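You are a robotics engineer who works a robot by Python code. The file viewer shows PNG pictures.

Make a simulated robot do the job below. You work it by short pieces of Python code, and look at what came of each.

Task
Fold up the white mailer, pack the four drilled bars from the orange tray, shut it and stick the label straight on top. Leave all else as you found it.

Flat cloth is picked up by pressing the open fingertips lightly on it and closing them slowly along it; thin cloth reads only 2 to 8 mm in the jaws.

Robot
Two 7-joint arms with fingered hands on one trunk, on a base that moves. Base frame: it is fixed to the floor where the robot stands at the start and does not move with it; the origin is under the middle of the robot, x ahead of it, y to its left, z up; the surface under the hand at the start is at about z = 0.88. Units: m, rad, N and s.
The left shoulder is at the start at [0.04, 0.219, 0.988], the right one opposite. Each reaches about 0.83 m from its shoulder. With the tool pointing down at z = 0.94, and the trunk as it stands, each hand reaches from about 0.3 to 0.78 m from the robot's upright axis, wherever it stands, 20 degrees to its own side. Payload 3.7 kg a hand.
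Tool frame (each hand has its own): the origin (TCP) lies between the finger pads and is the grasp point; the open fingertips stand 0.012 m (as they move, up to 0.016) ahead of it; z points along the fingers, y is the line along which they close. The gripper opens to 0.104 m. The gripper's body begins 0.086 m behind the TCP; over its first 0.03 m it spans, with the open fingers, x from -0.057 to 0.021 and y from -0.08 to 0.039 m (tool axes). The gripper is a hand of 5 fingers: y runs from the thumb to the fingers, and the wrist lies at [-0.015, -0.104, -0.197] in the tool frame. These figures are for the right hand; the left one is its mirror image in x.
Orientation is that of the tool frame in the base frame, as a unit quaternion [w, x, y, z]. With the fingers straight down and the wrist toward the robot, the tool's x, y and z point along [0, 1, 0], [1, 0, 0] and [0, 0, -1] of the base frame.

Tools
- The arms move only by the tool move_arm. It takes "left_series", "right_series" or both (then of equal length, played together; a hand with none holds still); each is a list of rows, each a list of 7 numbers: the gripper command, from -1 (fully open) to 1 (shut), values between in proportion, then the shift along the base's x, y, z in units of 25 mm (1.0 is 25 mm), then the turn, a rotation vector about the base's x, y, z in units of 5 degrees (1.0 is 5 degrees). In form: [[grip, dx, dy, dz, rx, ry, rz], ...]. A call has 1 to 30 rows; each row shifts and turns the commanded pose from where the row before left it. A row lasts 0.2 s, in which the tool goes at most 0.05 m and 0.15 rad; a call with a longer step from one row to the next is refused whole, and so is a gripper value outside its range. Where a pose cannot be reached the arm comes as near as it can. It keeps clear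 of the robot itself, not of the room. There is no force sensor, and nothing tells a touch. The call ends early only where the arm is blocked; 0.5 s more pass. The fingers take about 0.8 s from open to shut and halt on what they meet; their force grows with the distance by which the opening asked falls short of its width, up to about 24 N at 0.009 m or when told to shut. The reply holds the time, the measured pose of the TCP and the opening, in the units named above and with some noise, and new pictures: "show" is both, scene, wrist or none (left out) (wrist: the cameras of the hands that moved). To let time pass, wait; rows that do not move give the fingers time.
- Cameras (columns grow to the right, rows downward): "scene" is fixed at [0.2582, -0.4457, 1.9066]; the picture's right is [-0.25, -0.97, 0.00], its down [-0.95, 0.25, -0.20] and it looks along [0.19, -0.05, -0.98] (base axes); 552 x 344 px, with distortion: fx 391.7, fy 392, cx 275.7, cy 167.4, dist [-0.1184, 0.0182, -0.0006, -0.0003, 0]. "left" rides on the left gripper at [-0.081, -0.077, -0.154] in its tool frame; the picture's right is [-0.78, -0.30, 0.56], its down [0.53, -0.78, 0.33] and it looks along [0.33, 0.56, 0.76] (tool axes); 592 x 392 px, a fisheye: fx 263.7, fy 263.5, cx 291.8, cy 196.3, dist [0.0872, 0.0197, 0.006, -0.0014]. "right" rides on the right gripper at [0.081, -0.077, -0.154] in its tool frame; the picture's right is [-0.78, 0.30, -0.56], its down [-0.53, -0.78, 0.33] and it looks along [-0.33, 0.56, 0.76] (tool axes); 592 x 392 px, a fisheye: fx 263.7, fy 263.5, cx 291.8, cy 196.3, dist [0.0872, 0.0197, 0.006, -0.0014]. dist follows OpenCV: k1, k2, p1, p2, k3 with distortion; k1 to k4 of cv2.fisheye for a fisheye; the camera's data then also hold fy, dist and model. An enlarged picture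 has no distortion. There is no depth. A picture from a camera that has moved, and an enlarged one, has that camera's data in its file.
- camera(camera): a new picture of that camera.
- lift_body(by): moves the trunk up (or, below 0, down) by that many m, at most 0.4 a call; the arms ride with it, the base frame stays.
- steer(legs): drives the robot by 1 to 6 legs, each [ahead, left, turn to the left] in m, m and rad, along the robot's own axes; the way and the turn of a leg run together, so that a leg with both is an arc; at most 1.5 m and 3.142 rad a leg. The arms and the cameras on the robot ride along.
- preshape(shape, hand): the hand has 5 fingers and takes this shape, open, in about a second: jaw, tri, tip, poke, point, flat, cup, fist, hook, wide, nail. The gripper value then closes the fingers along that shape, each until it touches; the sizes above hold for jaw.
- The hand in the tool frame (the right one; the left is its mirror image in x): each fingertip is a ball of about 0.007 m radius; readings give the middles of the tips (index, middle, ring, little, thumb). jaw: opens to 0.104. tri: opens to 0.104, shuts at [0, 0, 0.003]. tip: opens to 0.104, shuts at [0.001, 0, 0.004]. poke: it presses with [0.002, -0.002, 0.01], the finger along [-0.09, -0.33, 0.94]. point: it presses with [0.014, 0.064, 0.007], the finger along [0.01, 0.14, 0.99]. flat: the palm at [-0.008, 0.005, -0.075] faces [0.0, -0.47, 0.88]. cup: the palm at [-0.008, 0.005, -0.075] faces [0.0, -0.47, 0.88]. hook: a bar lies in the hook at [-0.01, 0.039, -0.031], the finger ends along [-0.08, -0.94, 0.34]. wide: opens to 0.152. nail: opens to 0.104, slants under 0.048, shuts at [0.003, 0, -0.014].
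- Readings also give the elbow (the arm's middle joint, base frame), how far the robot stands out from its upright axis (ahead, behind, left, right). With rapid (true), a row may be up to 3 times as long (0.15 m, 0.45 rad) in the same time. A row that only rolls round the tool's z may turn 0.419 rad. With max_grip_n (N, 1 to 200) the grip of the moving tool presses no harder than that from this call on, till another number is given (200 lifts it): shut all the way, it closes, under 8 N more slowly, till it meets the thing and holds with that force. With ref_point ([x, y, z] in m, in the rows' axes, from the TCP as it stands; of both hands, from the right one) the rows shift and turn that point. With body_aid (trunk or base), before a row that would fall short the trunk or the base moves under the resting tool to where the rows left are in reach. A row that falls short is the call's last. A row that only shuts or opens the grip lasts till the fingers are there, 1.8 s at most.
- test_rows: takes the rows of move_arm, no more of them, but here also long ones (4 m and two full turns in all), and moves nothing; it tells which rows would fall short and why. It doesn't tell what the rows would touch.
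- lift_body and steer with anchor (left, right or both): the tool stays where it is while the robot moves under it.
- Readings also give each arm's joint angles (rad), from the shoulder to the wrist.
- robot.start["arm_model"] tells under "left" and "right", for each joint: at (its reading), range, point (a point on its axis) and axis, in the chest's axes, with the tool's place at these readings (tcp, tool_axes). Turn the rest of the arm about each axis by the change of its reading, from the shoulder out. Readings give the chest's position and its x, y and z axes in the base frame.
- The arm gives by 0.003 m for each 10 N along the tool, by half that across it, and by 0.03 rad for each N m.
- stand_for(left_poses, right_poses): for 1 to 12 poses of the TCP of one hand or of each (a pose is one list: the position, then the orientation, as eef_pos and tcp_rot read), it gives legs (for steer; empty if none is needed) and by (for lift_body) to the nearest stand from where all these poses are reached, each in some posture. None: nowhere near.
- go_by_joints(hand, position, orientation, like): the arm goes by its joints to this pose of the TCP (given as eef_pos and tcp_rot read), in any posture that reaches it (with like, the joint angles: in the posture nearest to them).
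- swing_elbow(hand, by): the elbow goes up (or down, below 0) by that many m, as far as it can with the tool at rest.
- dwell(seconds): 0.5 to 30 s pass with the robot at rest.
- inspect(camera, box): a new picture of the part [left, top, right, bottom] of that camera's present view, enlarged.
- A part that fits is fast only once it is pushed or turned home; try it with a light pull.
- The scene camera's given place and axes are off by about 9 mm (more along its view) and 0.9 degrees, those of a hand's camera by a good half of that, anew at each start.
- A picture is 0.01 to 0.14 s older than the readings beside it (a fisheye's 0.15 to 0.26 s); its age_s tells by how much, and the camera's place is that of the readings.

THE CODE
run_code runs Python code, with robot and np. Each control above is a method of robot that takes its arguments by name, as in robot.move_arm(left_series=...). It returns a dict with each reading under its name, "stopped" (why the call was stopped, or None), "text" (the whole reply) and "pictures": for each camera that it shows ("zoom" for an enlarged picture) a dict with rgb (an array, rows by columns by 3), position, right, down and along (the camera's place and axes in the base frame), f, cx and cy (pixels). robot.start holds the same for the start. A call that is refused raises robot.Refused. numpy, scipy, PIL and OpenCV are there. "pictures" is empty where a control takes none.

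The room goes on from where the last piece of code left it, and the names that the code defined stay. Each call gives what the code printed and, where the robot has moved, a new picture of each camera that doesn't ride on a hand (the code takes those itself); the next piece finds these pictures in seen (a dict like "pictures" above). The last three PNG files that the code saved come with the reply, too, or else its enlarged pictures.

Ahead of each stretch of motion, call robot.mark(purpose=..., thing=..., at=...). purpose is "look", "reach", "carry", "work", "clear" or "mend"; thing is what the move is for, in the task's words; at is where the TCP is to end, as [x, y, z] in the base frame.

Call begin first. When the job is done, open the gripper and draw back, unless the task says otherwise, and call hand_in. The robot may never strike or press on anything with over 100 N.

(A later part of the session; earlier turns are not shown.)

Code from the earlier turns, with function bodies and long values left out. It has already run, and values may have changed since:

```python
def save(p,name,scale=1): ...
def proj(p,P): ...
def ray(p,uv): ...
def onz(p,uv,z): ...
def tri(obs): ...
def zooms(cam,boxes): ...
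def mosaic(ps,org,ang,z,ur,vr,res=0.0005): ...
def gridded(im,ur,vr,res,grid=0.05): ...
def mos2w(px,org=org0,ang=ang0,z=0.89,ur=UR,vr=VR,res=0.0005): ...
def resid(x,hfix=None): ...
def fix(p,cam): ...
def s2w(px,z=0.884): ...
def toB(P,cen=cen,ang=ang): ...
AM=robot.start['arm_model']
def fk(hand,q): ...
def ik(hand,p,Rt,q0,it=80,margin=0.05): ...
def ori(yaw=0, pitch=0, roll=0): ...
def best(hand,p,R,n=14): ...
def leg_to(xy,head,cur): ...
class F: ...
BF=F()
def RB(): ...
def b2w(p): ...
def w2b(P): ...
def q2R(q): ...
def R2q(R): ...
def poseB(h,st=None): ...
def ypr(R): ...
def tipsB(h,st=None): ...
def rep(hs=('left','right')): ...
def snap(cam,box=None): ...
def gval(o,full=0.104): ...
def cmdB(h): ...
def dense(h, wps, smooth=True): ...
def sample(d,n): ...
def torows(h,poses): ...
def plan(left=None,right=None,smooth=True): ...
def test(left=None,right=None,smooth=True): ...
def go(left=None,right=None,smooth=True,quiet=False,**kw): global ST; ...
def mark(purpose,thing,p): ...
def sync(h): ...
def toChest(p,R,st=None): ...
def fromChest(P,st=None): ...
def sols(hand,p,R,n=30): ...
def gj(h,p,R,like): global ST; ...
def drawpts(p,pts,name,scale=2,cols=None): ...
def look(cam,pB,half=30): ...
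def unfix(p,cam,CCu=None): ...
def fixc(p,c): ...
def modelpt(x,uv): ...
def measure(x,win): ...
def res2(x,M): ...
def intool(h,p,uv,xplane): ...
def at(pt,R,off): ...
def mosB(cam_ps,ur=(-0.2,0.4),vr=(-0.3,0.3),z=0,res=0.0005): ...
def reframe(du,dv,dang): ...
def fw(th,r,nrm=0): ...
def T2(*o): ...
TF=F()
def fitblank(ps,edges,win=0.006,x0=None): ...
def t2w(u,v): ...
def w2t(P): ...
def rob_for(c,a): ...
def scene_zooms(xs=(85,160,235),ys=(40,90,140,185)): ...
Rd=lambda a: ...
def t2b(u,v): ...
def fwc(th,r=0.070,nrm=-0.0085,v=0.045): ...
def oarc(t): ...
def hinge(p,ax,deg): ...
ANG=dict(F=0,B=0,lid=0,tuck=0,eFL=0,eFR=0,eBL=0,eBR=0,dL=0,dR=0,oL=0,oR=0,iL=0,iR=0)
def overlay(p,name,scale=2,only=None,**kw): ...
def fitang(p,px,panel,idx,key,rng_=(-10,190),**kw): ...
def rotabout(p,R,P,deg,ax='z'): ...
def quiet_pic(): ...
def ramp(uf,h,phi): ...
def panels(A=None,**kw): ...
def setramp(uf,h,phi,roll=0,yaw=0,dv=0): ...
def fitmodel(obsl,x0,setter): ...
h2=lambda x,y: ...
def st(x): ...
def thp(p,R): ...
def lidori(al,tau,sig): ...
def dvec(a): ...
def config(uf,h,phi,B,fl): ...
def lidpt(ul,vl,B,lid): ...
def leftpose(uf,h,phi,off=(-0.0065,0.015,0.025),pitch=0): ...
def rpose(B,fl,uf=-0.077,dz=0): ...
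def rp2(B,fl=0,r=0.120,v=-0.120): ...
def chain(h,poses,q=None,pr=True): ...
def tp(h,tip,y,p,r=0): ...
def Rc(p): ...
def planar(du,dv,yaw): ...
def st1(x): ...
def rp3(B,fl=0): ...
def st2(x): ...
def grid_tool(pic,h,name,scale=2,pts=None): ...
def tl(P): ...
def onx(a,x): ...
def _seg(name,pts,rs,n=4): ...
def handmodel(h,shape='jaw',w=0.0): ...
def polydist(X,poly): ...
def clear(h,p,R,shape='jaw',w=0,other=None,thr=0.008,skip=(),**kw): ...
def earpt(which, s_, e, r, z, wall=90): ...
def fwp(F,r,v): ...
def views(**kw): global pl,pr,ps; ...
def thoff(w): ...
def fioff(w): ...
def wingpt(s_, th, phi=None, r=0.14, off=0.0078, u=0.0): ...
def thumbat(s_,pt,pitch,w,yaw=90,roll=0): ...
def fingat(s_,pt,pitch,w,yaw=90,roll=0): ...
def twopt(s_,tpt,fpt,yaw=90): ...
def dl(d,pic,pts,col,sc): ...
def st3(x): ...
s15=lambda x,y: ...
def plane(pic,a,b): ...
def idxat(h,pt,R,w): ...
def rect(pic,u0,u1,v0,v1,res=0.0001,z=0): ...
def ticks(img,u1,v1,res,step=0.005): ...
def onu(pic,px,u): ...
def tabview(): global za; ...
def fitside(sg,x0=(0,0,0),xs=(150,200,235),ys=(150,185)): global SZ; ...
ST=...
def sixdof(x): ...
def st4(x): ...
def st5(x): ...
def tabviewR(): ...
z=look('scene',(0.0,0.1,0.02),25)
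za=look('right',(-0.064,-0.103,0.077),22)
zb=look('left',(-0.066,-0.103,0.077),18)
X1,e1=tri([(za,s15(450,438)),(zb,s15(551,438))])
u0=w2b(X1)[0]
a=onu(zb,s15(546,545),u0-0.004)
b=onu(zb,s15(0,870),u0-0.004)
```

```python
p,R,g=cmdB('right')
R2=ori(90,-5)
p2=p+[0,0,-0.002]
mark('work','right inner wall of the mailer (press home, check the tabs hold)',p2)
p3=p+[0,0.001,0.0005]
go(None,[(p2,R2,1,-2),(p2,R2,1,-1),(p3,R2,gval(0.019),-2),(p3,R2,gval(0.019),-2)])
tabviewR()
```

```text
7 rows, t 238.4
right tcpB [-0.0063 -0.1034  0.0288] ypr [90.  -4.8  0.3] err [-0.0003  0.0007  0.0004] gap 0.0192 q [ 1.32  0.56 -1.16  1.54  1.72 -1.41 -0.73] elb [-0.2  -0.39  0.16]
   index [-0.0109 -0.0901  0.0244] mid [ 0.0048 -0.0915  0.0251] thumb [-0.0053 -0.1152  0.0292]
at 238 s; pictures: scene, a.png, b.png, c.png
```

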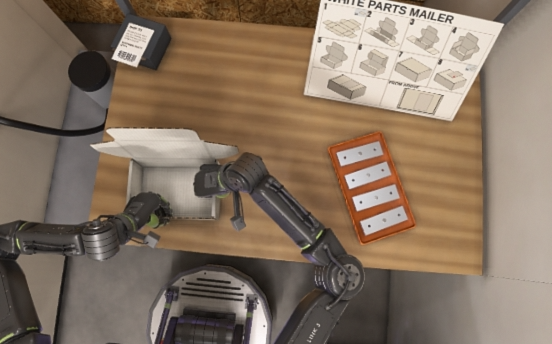

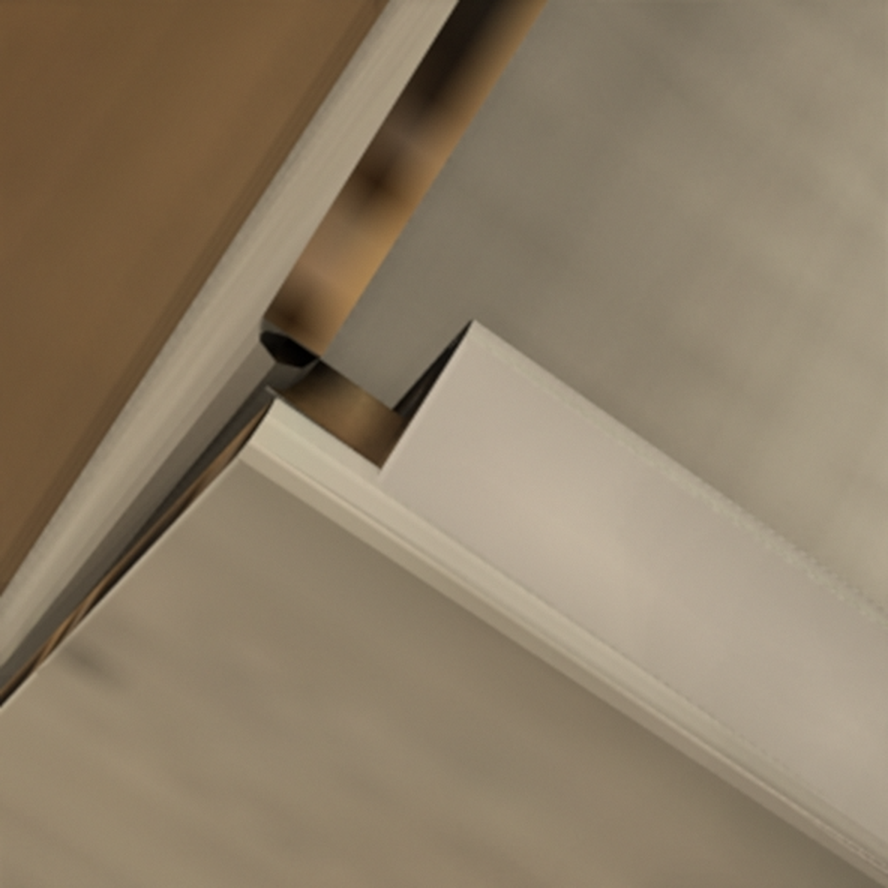

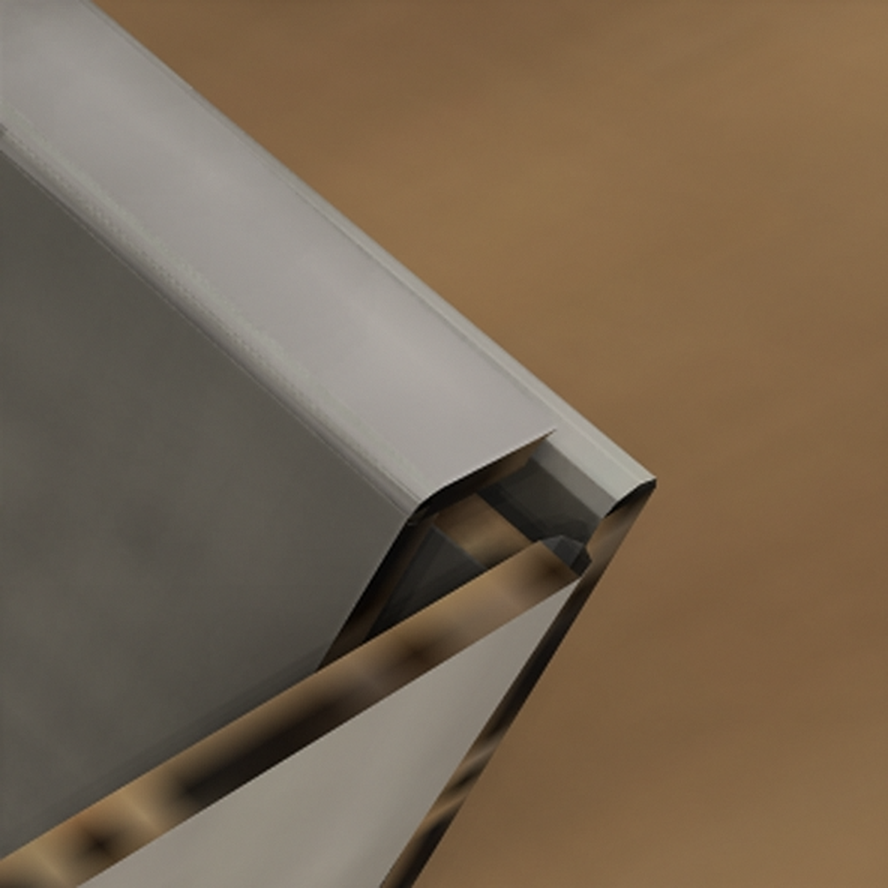

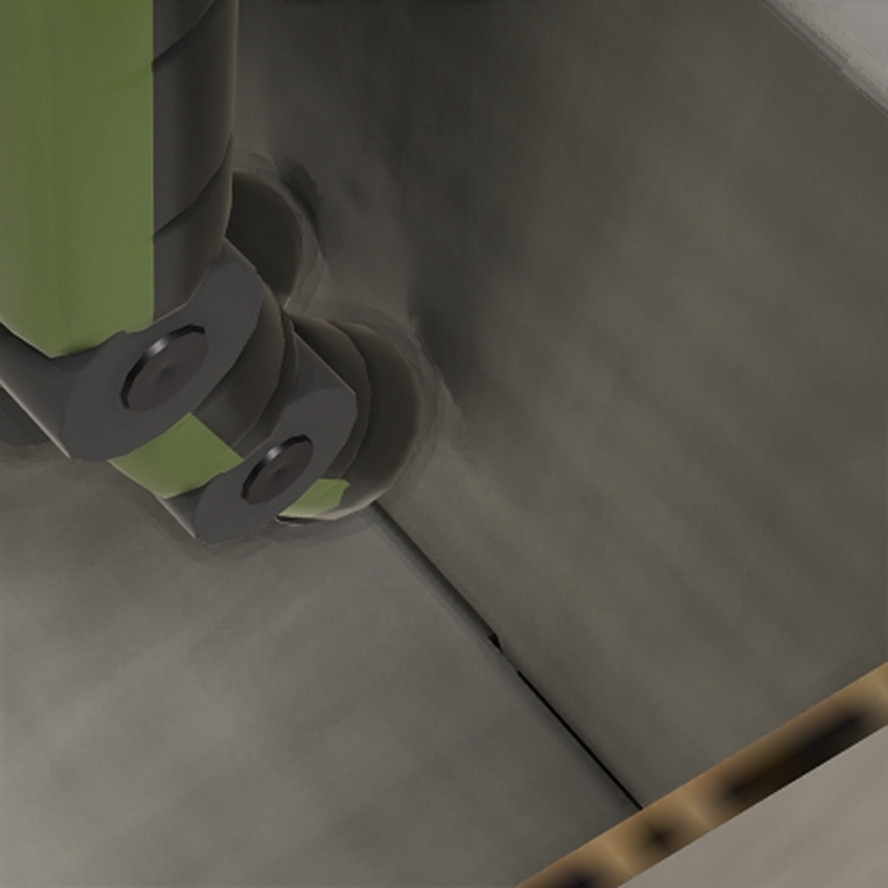

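```python
zt=snap('scene',[290,120,460,250]);save(zt,'a.png',2.5)
print(zt['rgb'].shape,zt['f'])
z=look('left',(-0.03,-0.1,0.0),12);save(z,'b.png',1.5)
pr=snap('right');save(pr,'c.png',2)
print(BF.c,BF.__dict__,TF.__dict__)
print(ST['robot x, y, heading'],ST['chest position'],ST['trunk travel left (down, up)'],ST['stands out'])
```

```text
(347, 552, 3) 1012.5
[ 0.4553 -0.2447  0.882 ] {'c': array([ 0.4553, -0.2447,  0.882 ]), 'a': np.float64(-0.26317818044128993)} {'c': array([ 0.4741, -0.3001,  0.882 ]), 'a': np.float64(-0.3448441059918676)}
[-0.0006, -0.1121, -0.348] [-0.0034, -0.1105, 1.1092] [-0.345, 0.126] [0.557, 0.376, 0.469, 0.449]
at 238 s; pictures: a.png, b.png, c.png
```

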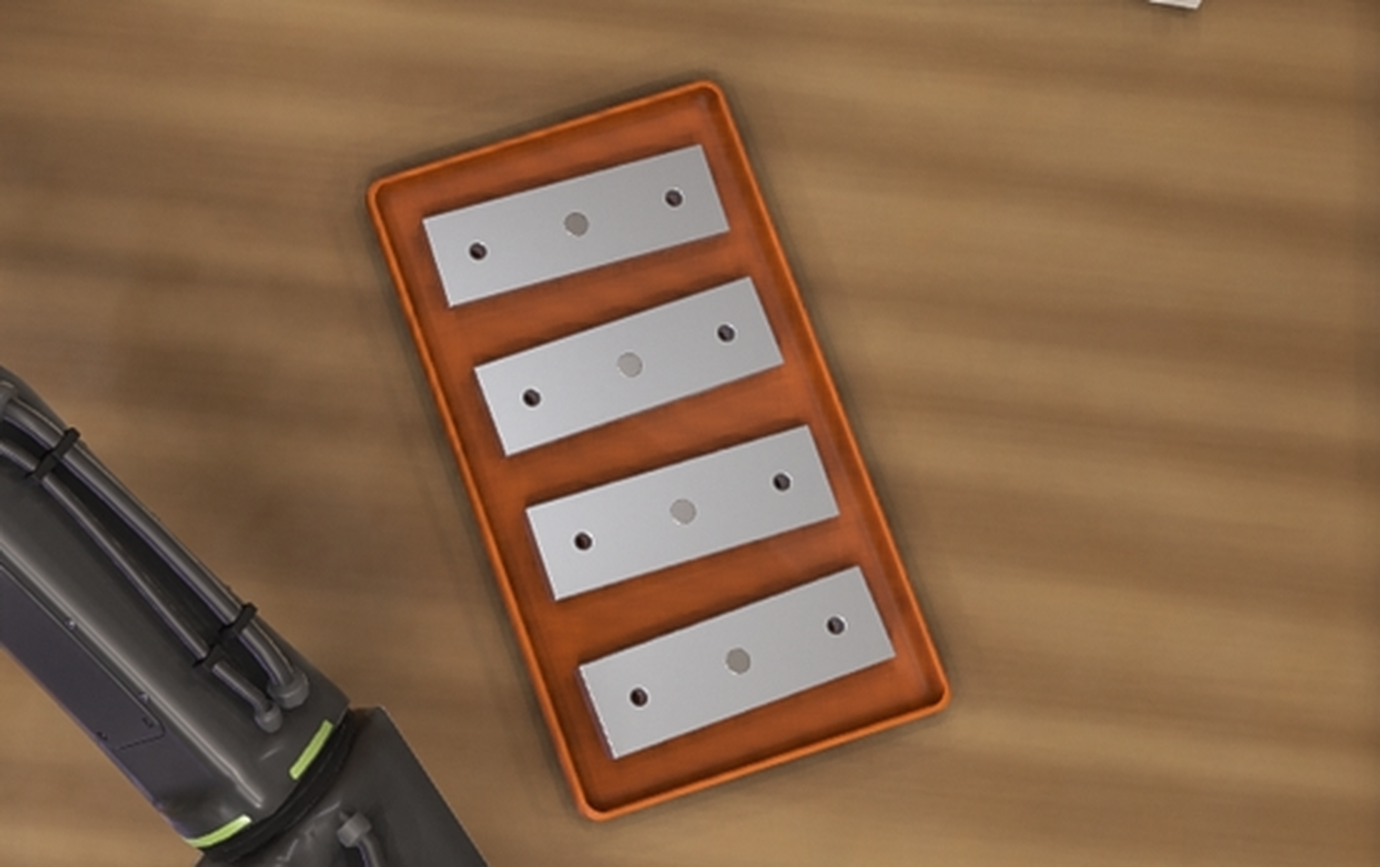

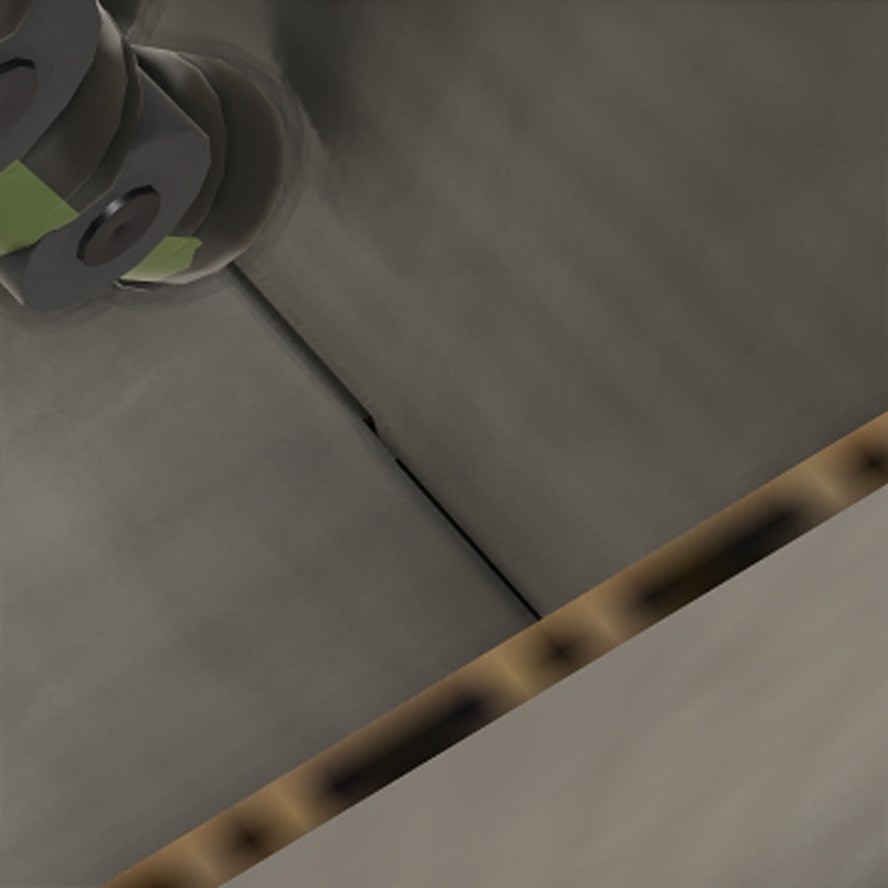

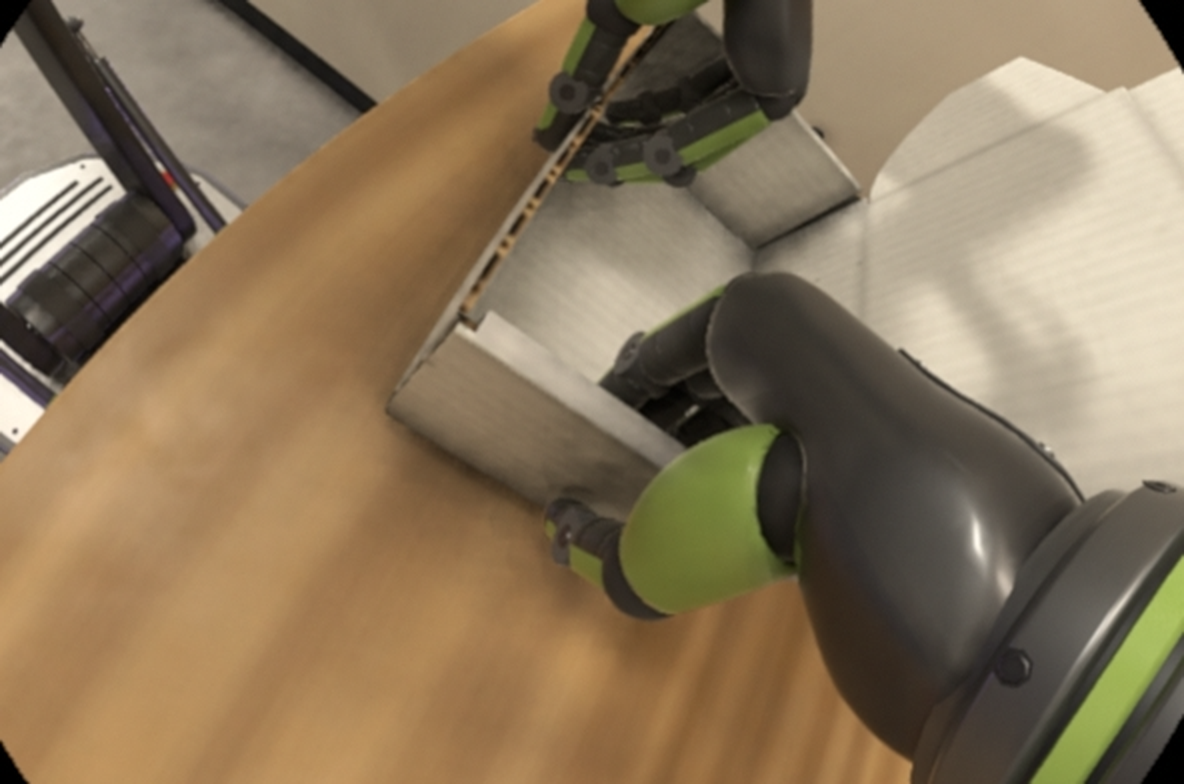

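```python
s25=lambda x,y:((x+.5)/2.5-.5,(y+.5)/2.5-.5)
BP=[[(423,218),(701,145),(729,231),(451,305)],[(475,368),(750,277),(783,362),(507,455)],[(527,509),(807,425),(838,514),(557,600)],[(581,664),(858,566),(894,656),(616,757)]]
def barfit(zt,cs,z):
    X=np.array([w2b(onz(zt,s25(*c),0.882+z)[0]) for c in cs]);c=X.mean(0);d=(X[0]+X[3]-X[1]-X[2])/2;e=(X[0]+X[1]-X[2]-X[3])/2
    return c,np.degrees(np.arctan2(d[1],d[0]))-90,np.linalg.norm(d),np.linalg.norm(e)
BARS=[]
for cs in BP:
    r=barfit(zt,cs,0.013);BARS.append(r);print(r[0],'yaw %.1f L %.4f W %.4f'%r[1:],b2w(r[0]))
TR=np.array([w2b(onz(zt,s25(*c),0.882+0.015)[0]) for c in [(364,184),(716,77),(954,704),(588,826)]]);print(TR)
z=look('scene',BARS[3][0]+[0,0.05,0],14);save(z,'a.png',2.5)
z=look('scene',BARS[0][0]+[0,0.05,0],14);save(z,'b.png',2.5);print(z['f'])
q=chain('right',[(np.array((-0.01,-0.11,0.12)),ori(90,0)),(np.array((-0.01,-0.25,0.13)),ori(60,0))]+[(b[0],ori(b[1],0)) for b in BARS])
q=chain('right',[(np.array((-0.01,0.035,0.12)),ori(90,0)),(np.array((0,0.035,0.01)),ori(90,0)),(np.array((0,-0.035,0.01)),ori(90,0))])
print(np.array(AM['right']['range']))
```

```text
[ 0.1055 -0.4748  0.013 ] yaw 15.6 L 0.1189 W 0.0375 [ 0.4336 -0.7306  0.895 ]
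[ 0.0475 -0.4942  0.013 ] yaw 19.1 L 0.1191 W 0.0370 [ 0.3726 -0.7342  0.895 ]
[-0.0116 -0.5133  0.013 ] yaw 17.2 L 0.1187 W 0.0375 [ 0.3105 -0.7373  0.895 ]
[-0.0703 -0.5326  0.013 ] yaw 19.8 L 0.1183 W 0.0377 [ 0.2489 -0.7407  0.895 ]
[[ 0.121  -0.3881  0.015 ]
 [ 0.1681 -0.5339  0.015 ]
 [-0.0865 -0.6162  0.015 ]
 [-0.1348 -0.4709  0.015 ]]
4747.9
[-0.01 -0.11  0.12] [ 1.43  0.59 -1.06  1.52  1.86 -1.51 -0.7 ] e 0.0001 m 0.50 wr [ 0.   -0.21  0.32] elb [-0.2  -0.39  0.2 ] cam [-0.09 -0.19  0.27]
[-0.01 -0.25  0.13] [ 1.4   0.97 -1.    1.66  1.79 -1.42 -0.43] e 0.0000 m 0.59 wr [-0.05 -0.35  0.33] elb [-0.28 -0.48  0.21] cam [-0.12 -0.28  0.28]
[ 0.105 -0.475  0.013] [ 1.27  0.93 -1.04  0.97  1.51 -1.1  -0.42] e 0.0000 m 0.90 wr [ 0.01 -0.52  0.21] elb [-0.28 -0.47  0.18] cam [ 0.01 -0.42  0.17]
[ 0.047 -0.494  0.013] [ 1.17  1.12 -1.    1.19  1.61 -1.11 -0.47] e 0.0000 m 0.90 wr [-0.05 -0.54  0.21] elb [-0.33 -0.5   0.18] cam [-0.05 -0.44  0.17]
[-0.012 -0.513  0.013] [ 1.05  1.34 -0.98  1.39  1.7  -1.04 -0.43] e 0.0000 m 0.97 wr [-0.11 -0.56  0.21] elb [-0.4  -0.52  0.19] cam [-0.11 -0.46  0.17]
[-0.07  -0.533  0.013] [ 0.94  1.53 -0.97  1.5   1.89 -0.97 -0.58] e 0.0000 m 0.98 wr [-0.16 -0.58  0.21] elb [-0.45 -0.53  0.22] cam [-0.17 -0.48  0.17]
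[-0.01   0.035  0.12 ] [ 1.48  0.25 -1.14  1.42  1.73 -1.39 -0.5 ] e 0.0000 m 0.61 wr [ 0.   -0.07  0.32] elb [-0.15 -0.29  0.21] cam [-0.09 -0.04  0.27]
[0.    0.035 0.01 ] [ 1.3   0.26 -1.22  1.41  1.62 -1.25 -0.61] e 0.0000 m 0.66 wr [ 0.01 -0.07  0.21] elb [-0.16 -0.3   0.15] cam [-0.08 -0.04  0.16]
[ 0.    -0.035  0.01 ] [ 1.27  0.44 -1.18  1.49  1.68 -1.29 -0.7 ] e 0.0001 m 0.72 wr [ 0.01 -0.14  0.21] elb [-0.18 -0.35  0.15] cam [-0.08 -0.11  0.16]
[[-1.1519  2.9671]
 [-0.4014  2.5656]
 [-2.5656  2.5656]
 [ 0.0349  2.5133]
 [-2.8623  2.8623]
 [-2.0071  2.0071]
 [-3.002   3.002 ]]
at 238 s; pictures: a.png, b.png
```

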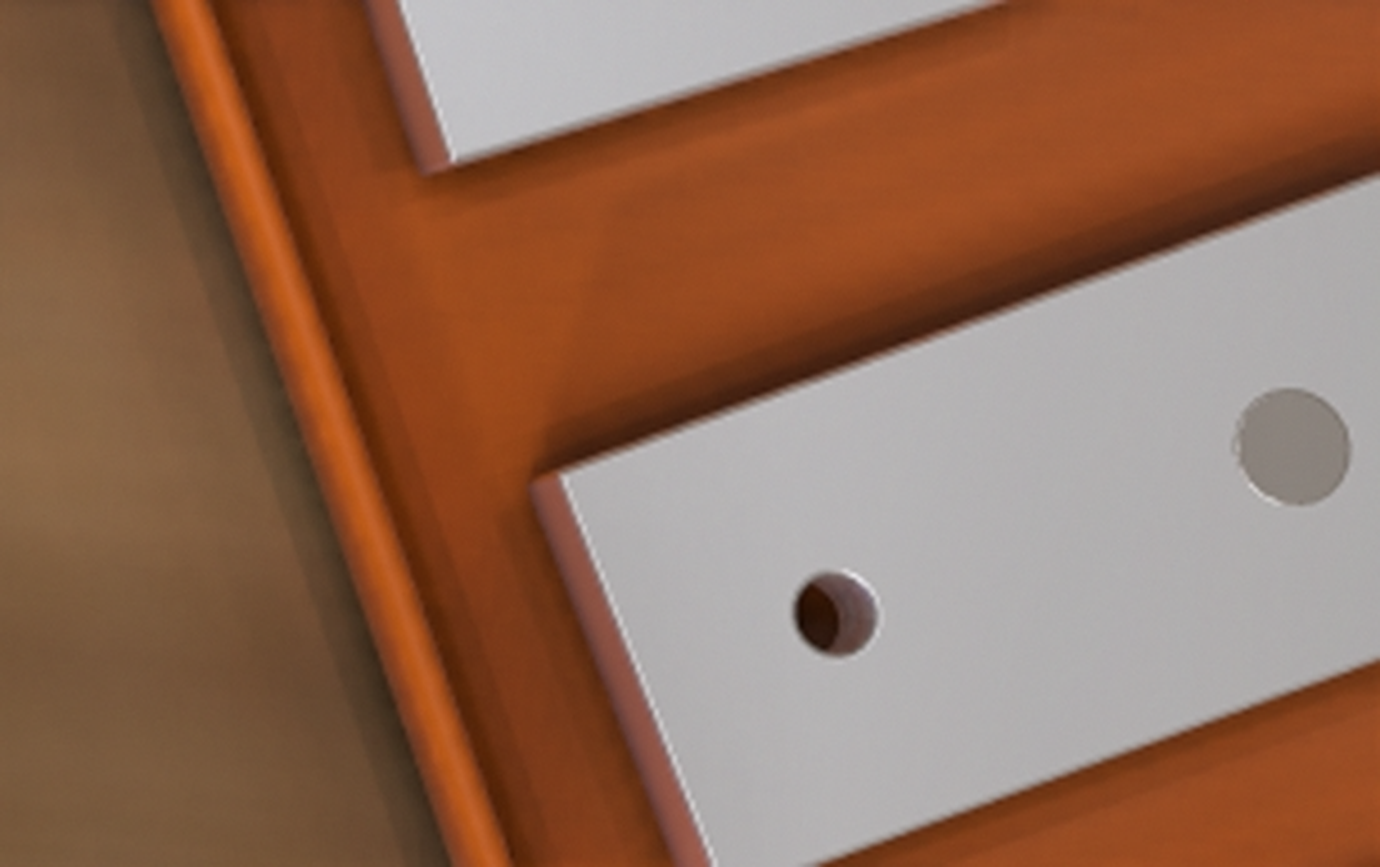

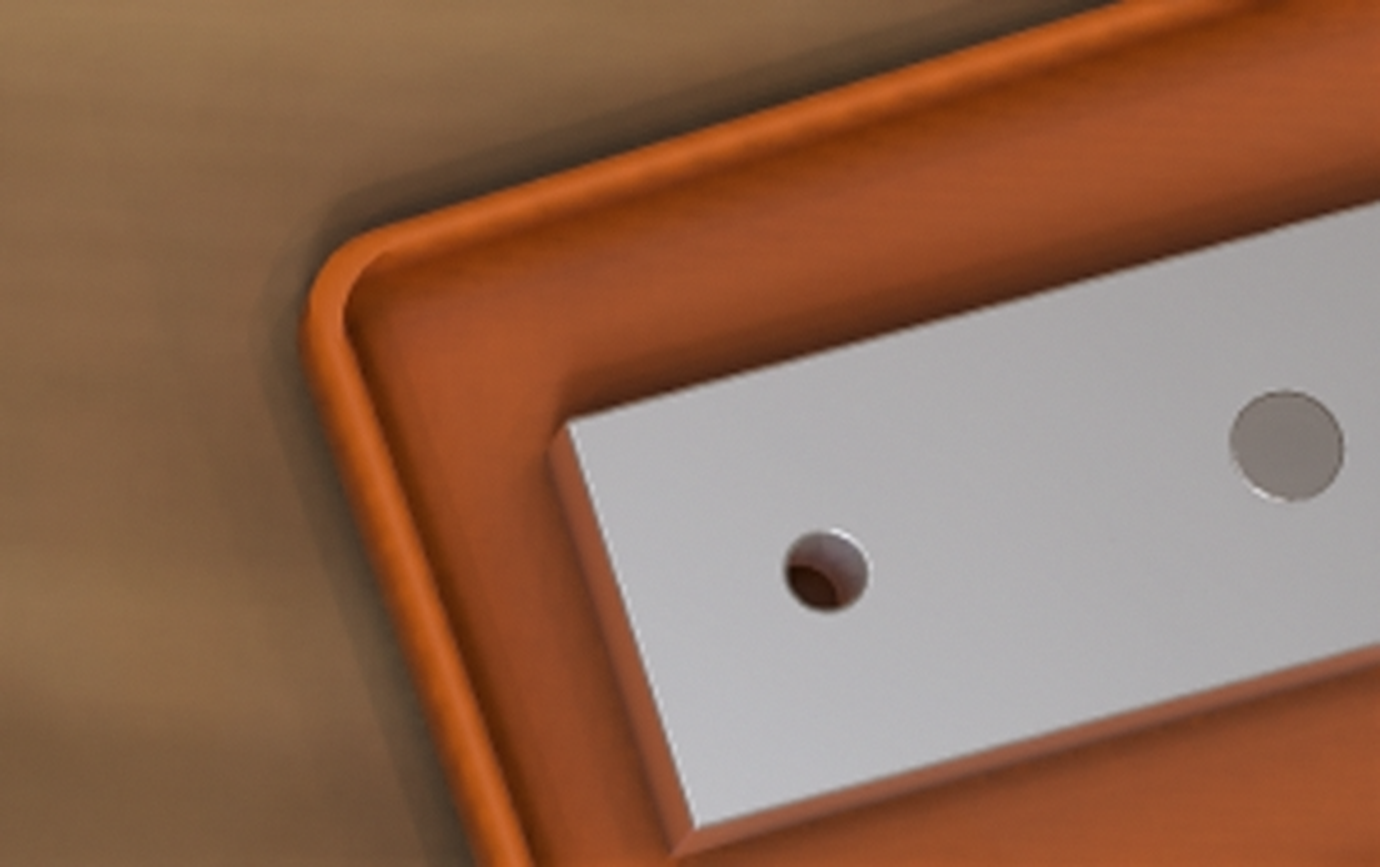

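```python
ANG.update(oR=90,iR=180)
p,R,g=cmdB('right')
W=gval(0.047)
Rw=[(p+[0,0.002,0.003],ori(90,-3),gval(0.036),-2),(np.array((-0.010,-0.104,0.07)),ori(90,0),W,0.025),(np.array((-0.015,-0.108,0.112)),ori(90,0),W,0.03)]
for w in Rw: print(clear('right',w[0],w[1],'jaw',0.04))
mark('clear','right roll of the mailer',Rw[-1][0])
go(None,Rw)
print(np.array(ST['right_fingertips']).round(4))
z=look('left',(0.0,-0.1,0.01),50);save(z,'a.png',1.5)
z=look('left',(0.035,-0.1,0.0),16);save(z,'b.png',1.5)
pr=snap('right');overlay(pr,'c.png',2)
```

```text
5 rows, t 239.9
right tcpB [-0.0141 -0.1053  0.1129] ypr [90.  -0.1  0.2] err [0.0009 0.0027 0.0009] gap 0.0454 q [ 1.41  0.58 -1.05  1.55  1.84 -1.5  -0.67] elb [-0.2  -0.39  0.19]
   index [-0.0196 -0.0753  0.1086] mid [-0.0038 -0.0754  0.1088] thumb [-0.0141 -0.1362  0.1097]
[[ 0.0055  0.0301  0.0042]
 [-0.0103  0.0299  0.004 ]
 [-0.0268  0.0304  0.0003]
 [-0.0426  0.0329 -0.0116]
 [ 0.     -0.0309  0.0033]]
at 240 s; pictures: scene, a.png, b.png, c.png
```

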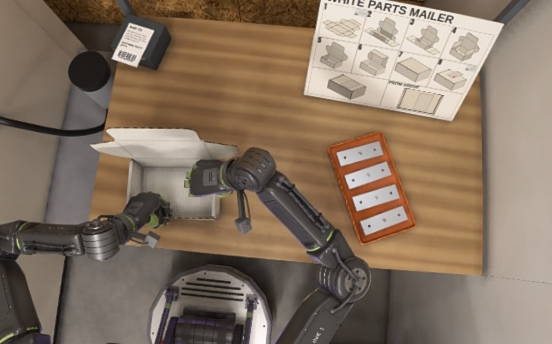

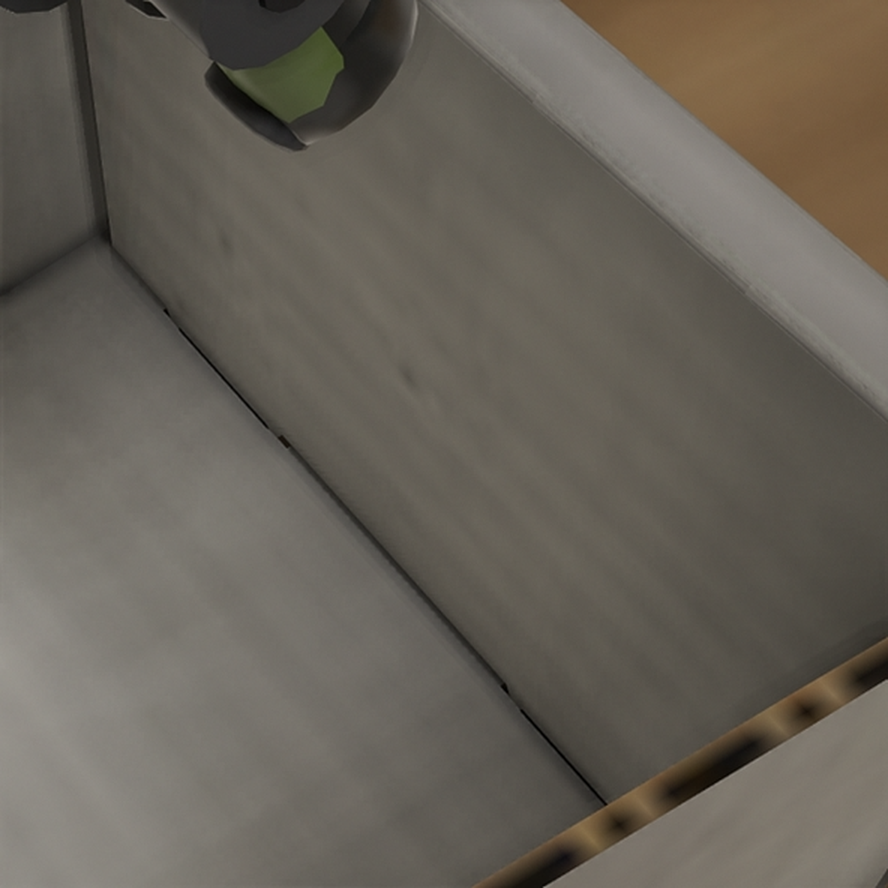

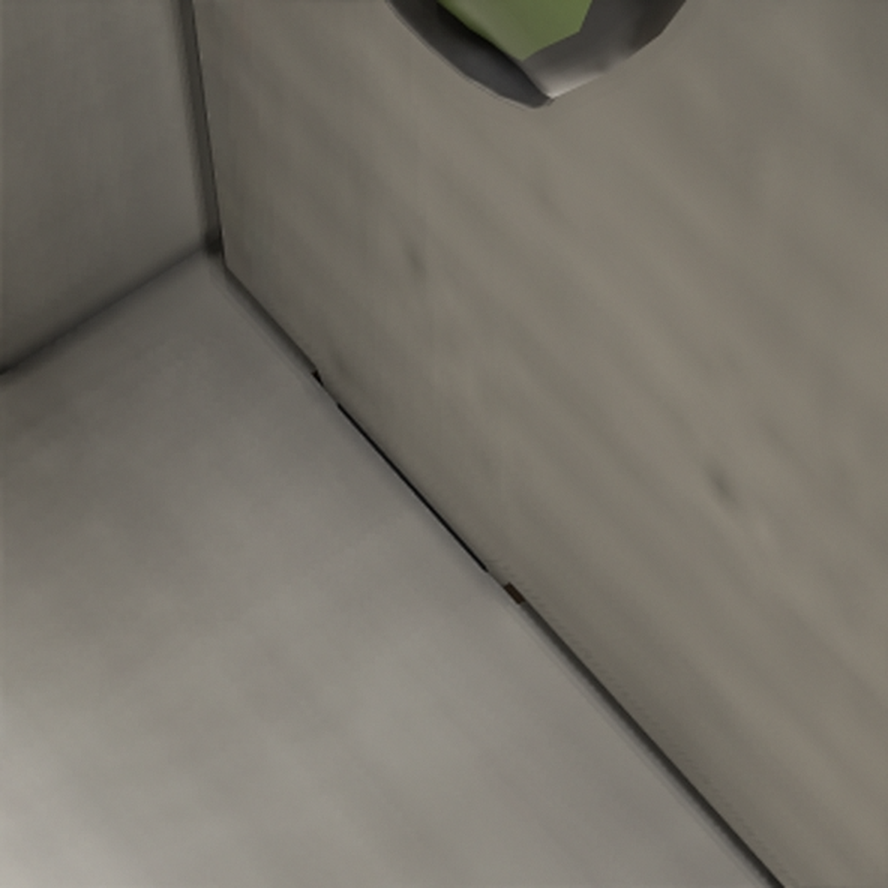

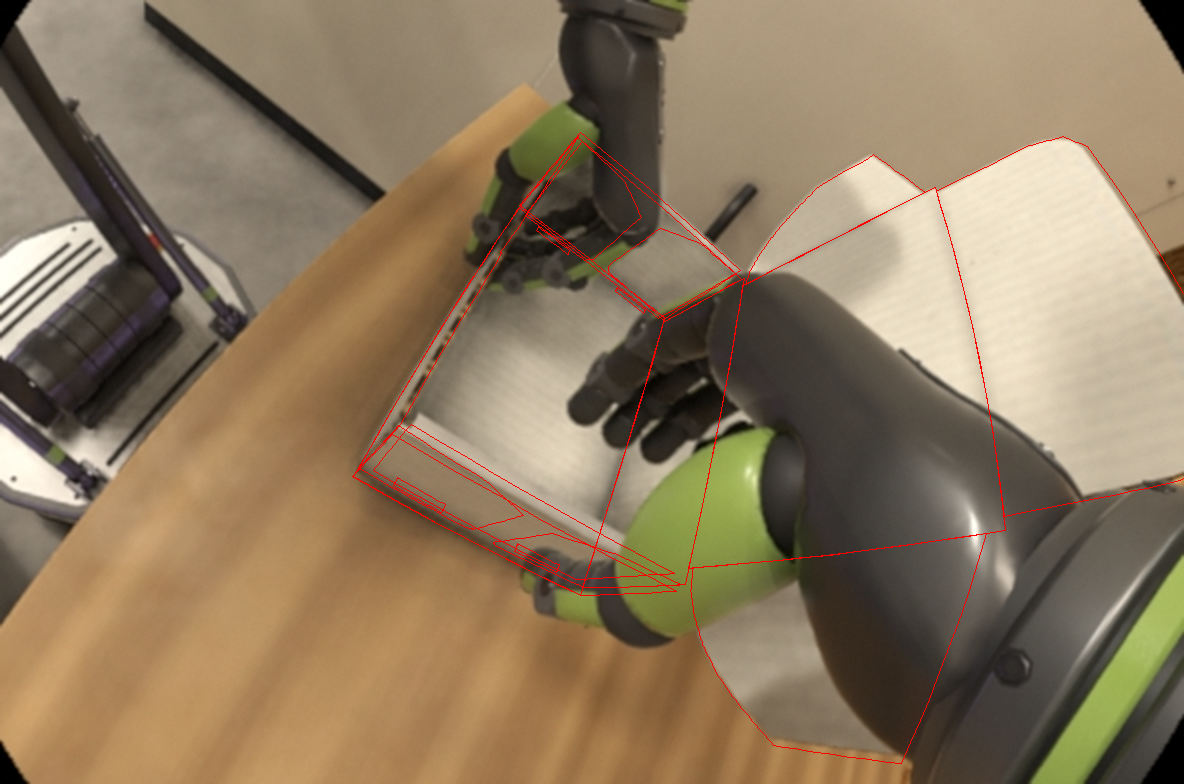

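```python
z=look('right',(0.035,0.1,0.0),16);save(z,'b.png',1.5);print(z['f'],np.linalg.norm(w2b(z['position'])-[0.035,0.1,0]),w2b(z['position']))
z=look('left',(0.035,-0.1,0.0),16);print(z['f'],np.linalg.norm(w2b(z['position'])-[0.035,-0.1,0]),w2b(z['position']))
P_=panels()
for k in ('lid','tuck','dR','s0R','s1R','iR'): print(k,P_[k].round(4).tolist())
```

```text
2208.4 0.3966904150761072 [-0.0863 -0.1767  0.2571]
2208.4 0.28406876941284565 [-0.1217 -0.0058  0.2174]
lid [[0.0736, -0.0974, 0.0784], [0.0736, 0.0974, 0.0784], [0.083, 0.0974, 0.2121], [0.083, -0.0974, 0.2121]]
tuck [[0.083, -0.0925, 0.2121], [0.083, 0.0925, 0.2121], [0.0865, 0.0925, 0.2629], [0.0876, 0.086, 0.2789], [0.088, 0.07, 0.2849], [0.088, -0.07, 0.2849], [0.0876, -0.086, 0.2789], [0.0865, -0.0925, 0.2629]]
dR [[0.0738, -0.0974, 0.0809], [0.0739, -0.109, 0.0829], [0.0743, -0.121, 0.0884], [0.0749, -0.133, 0.0963], [0.0756, -0.145, 0.1073], [0.0766, -0.156, 0.1213], [0.0777, -0.167, 0.1372], [0.0808, -0.167, 0.1811], [0.0825, -0.0974, 0.2061]]
s0R [[0.0225, -0.0995, 0.0], [0.0505, -0.0995, 0.0], [0.0505, -0.104, 0.0], [0.0225, -0.104, 0.0]]
s1R [[-0.0225, -0.0995, 0.0], [-0.0505, -0.0995, 0.0], [-0.0505, -0.104, 0.0], [-0.0225, -0.104, 0.0]]
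iR [[-0.066, -0.103, 0.078], [-0.063, -0.103, 0.002], [0.063, -0.103, 0.002], [0.066, -0.103, 0.078]]
at 240 s; pictures: b.png
```

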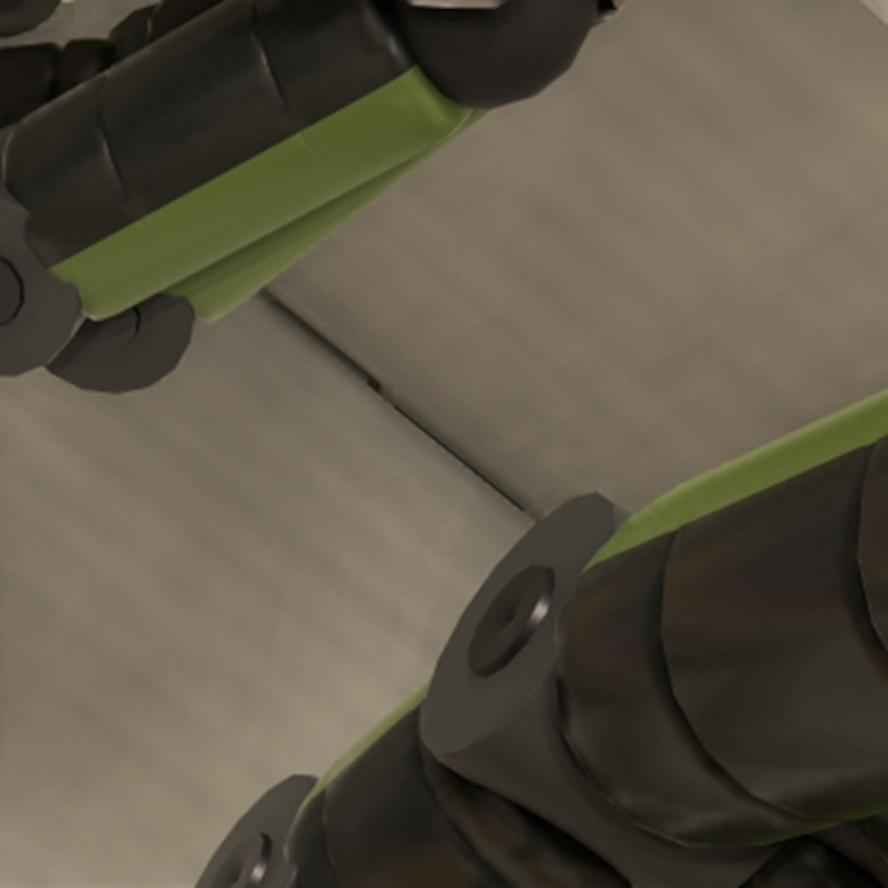

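```python
def sideR(s_,a,b=0):
    a,b=np.radians([a,b]);z=np.array([np.cos(a)*np.cos(b),-s_*np.sin(a)*np.cos(b),-np.sin(b)]);y=np.array([np.sin(a),s_*np.cos(a),0]);return np.c_[np.cross(y,z),y,z]
print(ypr(sideR(1,46,20)),ypr(sideR(-1,46,20)))
for h,s_ in (('left',1),('right',-1)):
    print(h)
    q=chain(h,[(np.array((-0.06,s_*0.13,0.14)),sideR(s_,70,55)),(np.array((0.03,s_*0.17,0.17)),sideR(s_,50,30)),(np.array((0.085,s_*0.115,0.17)),sideR(s_,48,20)),(np.array((0.06,s_*0.115,0.17)),sideR(s_,15,20))])
    print('straddle')
    chain(h,[(np.array((0.06,s_*0.15,0.18)),sideR(s_,70,20)),(np.array((0.07,s_*0.11,0.18)),sideR(s_,110,20)),(np.array((0.06,s_*0.09,0.18)),sideR(s_,125,20))],q)
    print('tuck')
    chain(h,[(np.array((-0.03,s_*0.06,0.2)),ori(0,20,-s_*10)),(np.array((0.09,s_*0.04,0.23)),ori(0,45,0)),(np.array((0.07,s_*0.04,0.23)),ori(0,90,0))])
```

```text
[ 44.   0. -70.] [-44.   0.  70.]
left
[-0.06  0.13  0.14] [ 1.11  0.96 -0.7   2.46  1.   -1.67  1.83] e 0.0091 m 0.05 wr [-0.2   0.21  0.29] elb [-0.22  0.47  0.15] cam [-0.14  0.12  0.31]
[0.03 0.17 0.17] [ 0.85  1.03 -0.6   2.4   0.57 -1.39  2.19] e 0.0000 m 0.11 wr [-0.16  0.24  0.26] elb [-0.26  0.48  0.12] cam [-0.09  0.19  0.32]
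[0.085 0.115 0.17 ] [ 0.85  0.77 -0.71  2.23  0.24 -1.33  2.27] e 0.0000 m 0.28 wr [-0.12  0.19  0.22] elb [-0.22  0.42  0.08] cam [-0.05  0.15  0.3 ]
[0.06  0.115 0.17 ] [ 0.74  0.18 -0.7   2.19 -0.6  -1.96  2.08] e 0.0000 m 0.05 wr [-0.15  0.06  0.22] elb [-0.2   0.25  0.  ] cam [-0.07  0.07  0.3 ]
straddle
[0.06 0.15 0.18] [ 0.53  0.75 -0.14  2.16  0.89 -1.08  1.54] e 0.0000 m 0.36 wr [-0.1   0.29  0.23] elb [-0.27  0.43  0.03] cam [-0.05  0.23  0.31]
[0.07 0.11 0.18] [ 0.87  0.66 -0.33  1.53  1.77 -1.22  0.62] e 0.0000 m 0.79 wr [0.04 0.32 0.23] elb [-0.2   0.4   0.08] cam [0.04 0.25 0.31]
[0.06 0.09 0.18] [ 1.01  0.54 -0.4   1.29  1.9  -1.43  0.41] e 0.0000 m 0.58 wr [0.08 0.31 0.23] elb [-0.17  0.37  0.09] cam [0.06 0.23 0.31]
tuck
[-0.03  0.06  0.2 ] [ 1.66  0.62 -1.18  2.3   0.89 -1.84  1.62] e 0.0000 m 0.16 wr [-0.2   0.1   0.34] elb [-0.14  0.38  0.26] cam [-0.16  0.    0.33]
[0.09 0.04 0.23] [ 1.68  0.52 -1.45  2.05  0.3  -1.64  1.47] e 0.0001 m 0.37 wr [-0.12  0.06  0.3 ] elb [-0.13  0.35  0.26] cam [-0.07 -0.04  0.28]
[0.07 0.04 0.23] [ 1.54  0.49 -1.88  2.03 -0.79 -1.8   1.74] e 0.0001 m 0.20 wr [-0.13  0.06  0.13] elb [-0.12  0.34  0.21] cam [-0.08 -0.04  0.15]
right
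[-0.06 -0.13  0.14] [ 1.35  0.97 -1.03  2.38  1.03 -1.41  1.82] e 0.0000 m 0.13 wr [-0.2  -0.21  0.29] elb [-0.29 -0.48  0.2 ] cam [-0.14 -0.12  0.31]
[ 0.03 -0.17  0.17] [ 1.15  1.   -0.97  2.27  0.61 -1.19  2.23] e 0.0000 m 0.25 wr [-0.16 -0.24  0.26] elb [-0.31 -0.48  0.16] cam [-0.09 -0.19  0.32]
[ 0.085 -0.115  0.17 ] [ 1.1   0.75 -1.01  2.11  0.31 -1.15  2.38] e 0.0000 m 0.41 wr [-0.12 -0.19  0.22] elb [-0.25 -0.43  0.13] cam [-0.05 -0.15  0.3 ]
[ 0.06  -0.115  0.17 ] [ 0.98  0.29 -0.97  2.1  -0.28 -1.96  2.39] e 0.0000 m 0.05 wr [-0.15 -0.06  0.22] elb [-0.2  -0.31  0.06] cam [-0.07 -0.07  0.3 ]
straddle
[ 0.06 -0.15  0.18] [ 0.95  0.95 -0.75  2.    1.   -0.71  1.69] e 0.0001 m 0.51 wr [-0.1  -0.29  0.23] elb [-0.31 -0.47  0.13] cam [-0.05 -0.23  0.31]
[ 0.07 -0.11  0.18] [ 1.15  0.64 -0.78  1.32  2.08 -1.09  0.41] e 0.0000 m 0.78 wr [ 0.04 -0.32  0.23] elb [-0.23 -0.41  0.13] cam [ 0.04 -0.25  0.31]
[ 0.06 -0.09  0.18] [ 1.24  0.48 -0.8   1.04  2.17 -1.37  0.21] e 0.0000 m 0.64 wr [ 0.08 -0.31  0.23] elb [-0.19 -0.36  0.15] cam [ 0.06 -0.23  0.31]
tuck
[-0.03 -0.06  0.2 ] [ 1.61  0.54 -1.15  2.23  0.85 -1.73  1.49] e 0.0000 m 0.28 wr [-0.2  -0.1   0.34] elb [-0.19 -0.38  0.25] cam [-0.16 -0.    0.33]
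[ 0.09 -0.04  0.23] [ 1.62  0.41 -1.39  1.96  0.27 -1.51  1.4 ] e 0.0001 m 0.50 wr [-0.12 -0.06  0.3 ] elb [-0.17 -0.34  0.25] cam [-0.07  0.04  0.28]
[ 0.07 -0.04  0.23] [ 1.42  0.41 -1.75  1.95 -0.87 -1.61  1.76] e 0.0001 m 0.40 wr [-0.13 -0.06  0.13] elb [-0.17 -0.34  0.18] cam [-0.08  0.04  0.15]
at 240 s; pictures: none, as the robot has not moved
```

```python
pL,RL,g=cmdB('left')
W=gval(0.047)
Lw=[(pL+[0,0,0.003],RL,gval(0.03),-2),(pL+[0.002,0,0.04],ori(-5,-12,-18),gval(0.034),-2),(np.array((-0.064,0.03,0.118)),ori(-3,-12,-22),gval(0.04),-2),(np.array((-0.03,0.10,0.15)),sideR(1,76,55),gval(0.045),-3),(np.array((-0.01,0.18,0.16)),sideR(1,65,45),gval(0.05),-4)]
c1,y1=BARS[0][0],BARS[0][1]
Rw=[(np.array((-0.02,-0.19,0.125)),ori(75,0),W,-3),(np.array((0.02,-0.32,0.12)),ori(48,0),W,-4),(np.array((c1[0]-0.005,c1[1]+0.012,0.085)),ori(y1+3,0),W,-4),(np.array((c1[0],c1[1],0.055)),ori(y1,0),W,-2)]
PS,RW=plan(Lw,Rw)
for (a,b) in zip(PS['left'],PS['right']):
    print(a[0],clear('left',a[0],a[1],'jaw',0.104*(1-a[2])/2),'||',b[0],clear('right',b[0],b[1],'jaw',0.047))
r=test(Lw,Rw)
```

```text
[-0.0715  0.0199  0.0326] index/F:2(z28) middle/F:3(z24) ring/F:6(z23) || [-0.0182 -0.1303  0.1176] 
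[-0.0715  0.0199  0.0343]  || [-0.0196 -0.1537  0.1221] 
[-0.0713  0.0199  0.0412]  || [-0.02   -0.1783  0.1247] 
[-0.0703  0.0199  0.0599]  || [-0.0191 -0.204   0.1249] 
[-0.069   0.0203  0.0795]  || [-0.0136 -0.2311  0.1244] 
[-0.0669  0.0241  0.1014]  || [-0.0043 -0.2594  0.1233] 
[-0.0637  0.0306  0.119 ]  || [ 0.0072 -0.2883  0.1219] 
[-0.0557  0.0453  0.1311]  || [ 0.0191 -0.3177  0.1201] 
[-0.0438  0.0683  0.1412]  || [ 0.0347 -0.351   0.1167] 
[-0.0329  0.0922  0.1483]  || [ 0.0562 -0.3891  0.1102] 
[-0.0263  0.1114  0.1522]  || [ 0.0781 -0.4252  0.1016] 
[-0.0206  0.1296  0.1553]  || [ 0.0949 -0.4526  0.0919] 
[-0.0158  0.1471  0.1578]  || [ 0.1016 -0.4652  0.0818] 
[-0.0121  0.1639  0.1594]  || [ 0.1044 -0.472   0.0693] 
[-0.01  0.18  0.16]  || [ 0.1055 -0.4748  0.055 ] 
15 rows: every row is in reach
left fingertips at the last pose, as now bent (base frame): [[0.499, -0.074, 1.045], [0.496, -0.062, 1.032], [0.492, -0.047, 1.024], [0.49, -0.03, 1.021], [0.486, -0.071, 1.041]]
right fingertips at the last pose, as now bent (base frame): [[0.465, -0.723, 0.934], [0.464, -0.74, 0.934], [0.465, -0.756, 0.938], [0.468, -0.772, 0.95], [0.403, -0.73, 0.935]]
at 240 s; pictures: scene
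```

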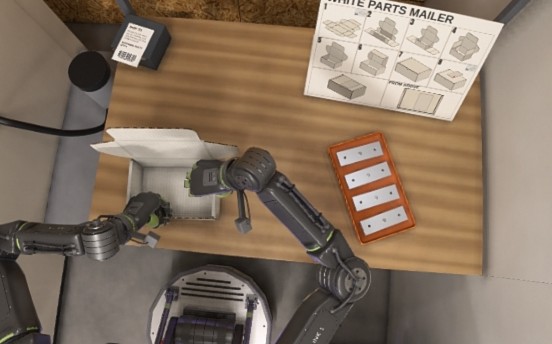

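```python
Lw=[(pL+[0,0,0.002],RL,gval(0.032),-1),(pL+[0,0,0.004],RL,gval(0.032),-2)]+Lw[1:]
Rw[0]=Rw[0][:3]+(-4,)
mark('reach','first drilled bar in the orange tray',Rw[-1][0])
go(Lw,Rw)
pr=snap('right');save(pr,'a.png',2)
pl=snap('left');overlay(pl,'b.png',2)
z=look('scene',(0,0.0,0.04),62);overlay(z,'c.png',2)
```

```text
16 rows, t 244.3
left tcpB [-0.0088  0.1794  0.159 ] ypr [ 24.7   0.2 -44.8] err [ 0.0012 -0.0006 -0.001 ] gap 0.0481 q [ 1.14  1.3  -0.83  2.38  1.02 -1.2   1.88] elb [-0.3   0.52  0.2 ]
   index [0.022  0.1856 0.1603] mid [0.018  0.1964 0.1485] thumb [-0.0378  0.163   0.1576]
right tcpB [ 0.1055 -0.474   0.0575] ypr [15.7  0.   0.3] err [-0.      0.0007  0.0025] gap 0.0454 q [ 1.37  0.92 -1.04  0.98  1.5  -1.2  -0.39] elb [-0.28 -0.47  0.2 ]
   index [ 0.1329 -0.4606  0.0533] mid [ 0.137  -0.4758  0.0534] thumb [ 0.0757 -0.4824  0.0542]
at 244 s; pictures: scene, a.png, b.png, c.png
```

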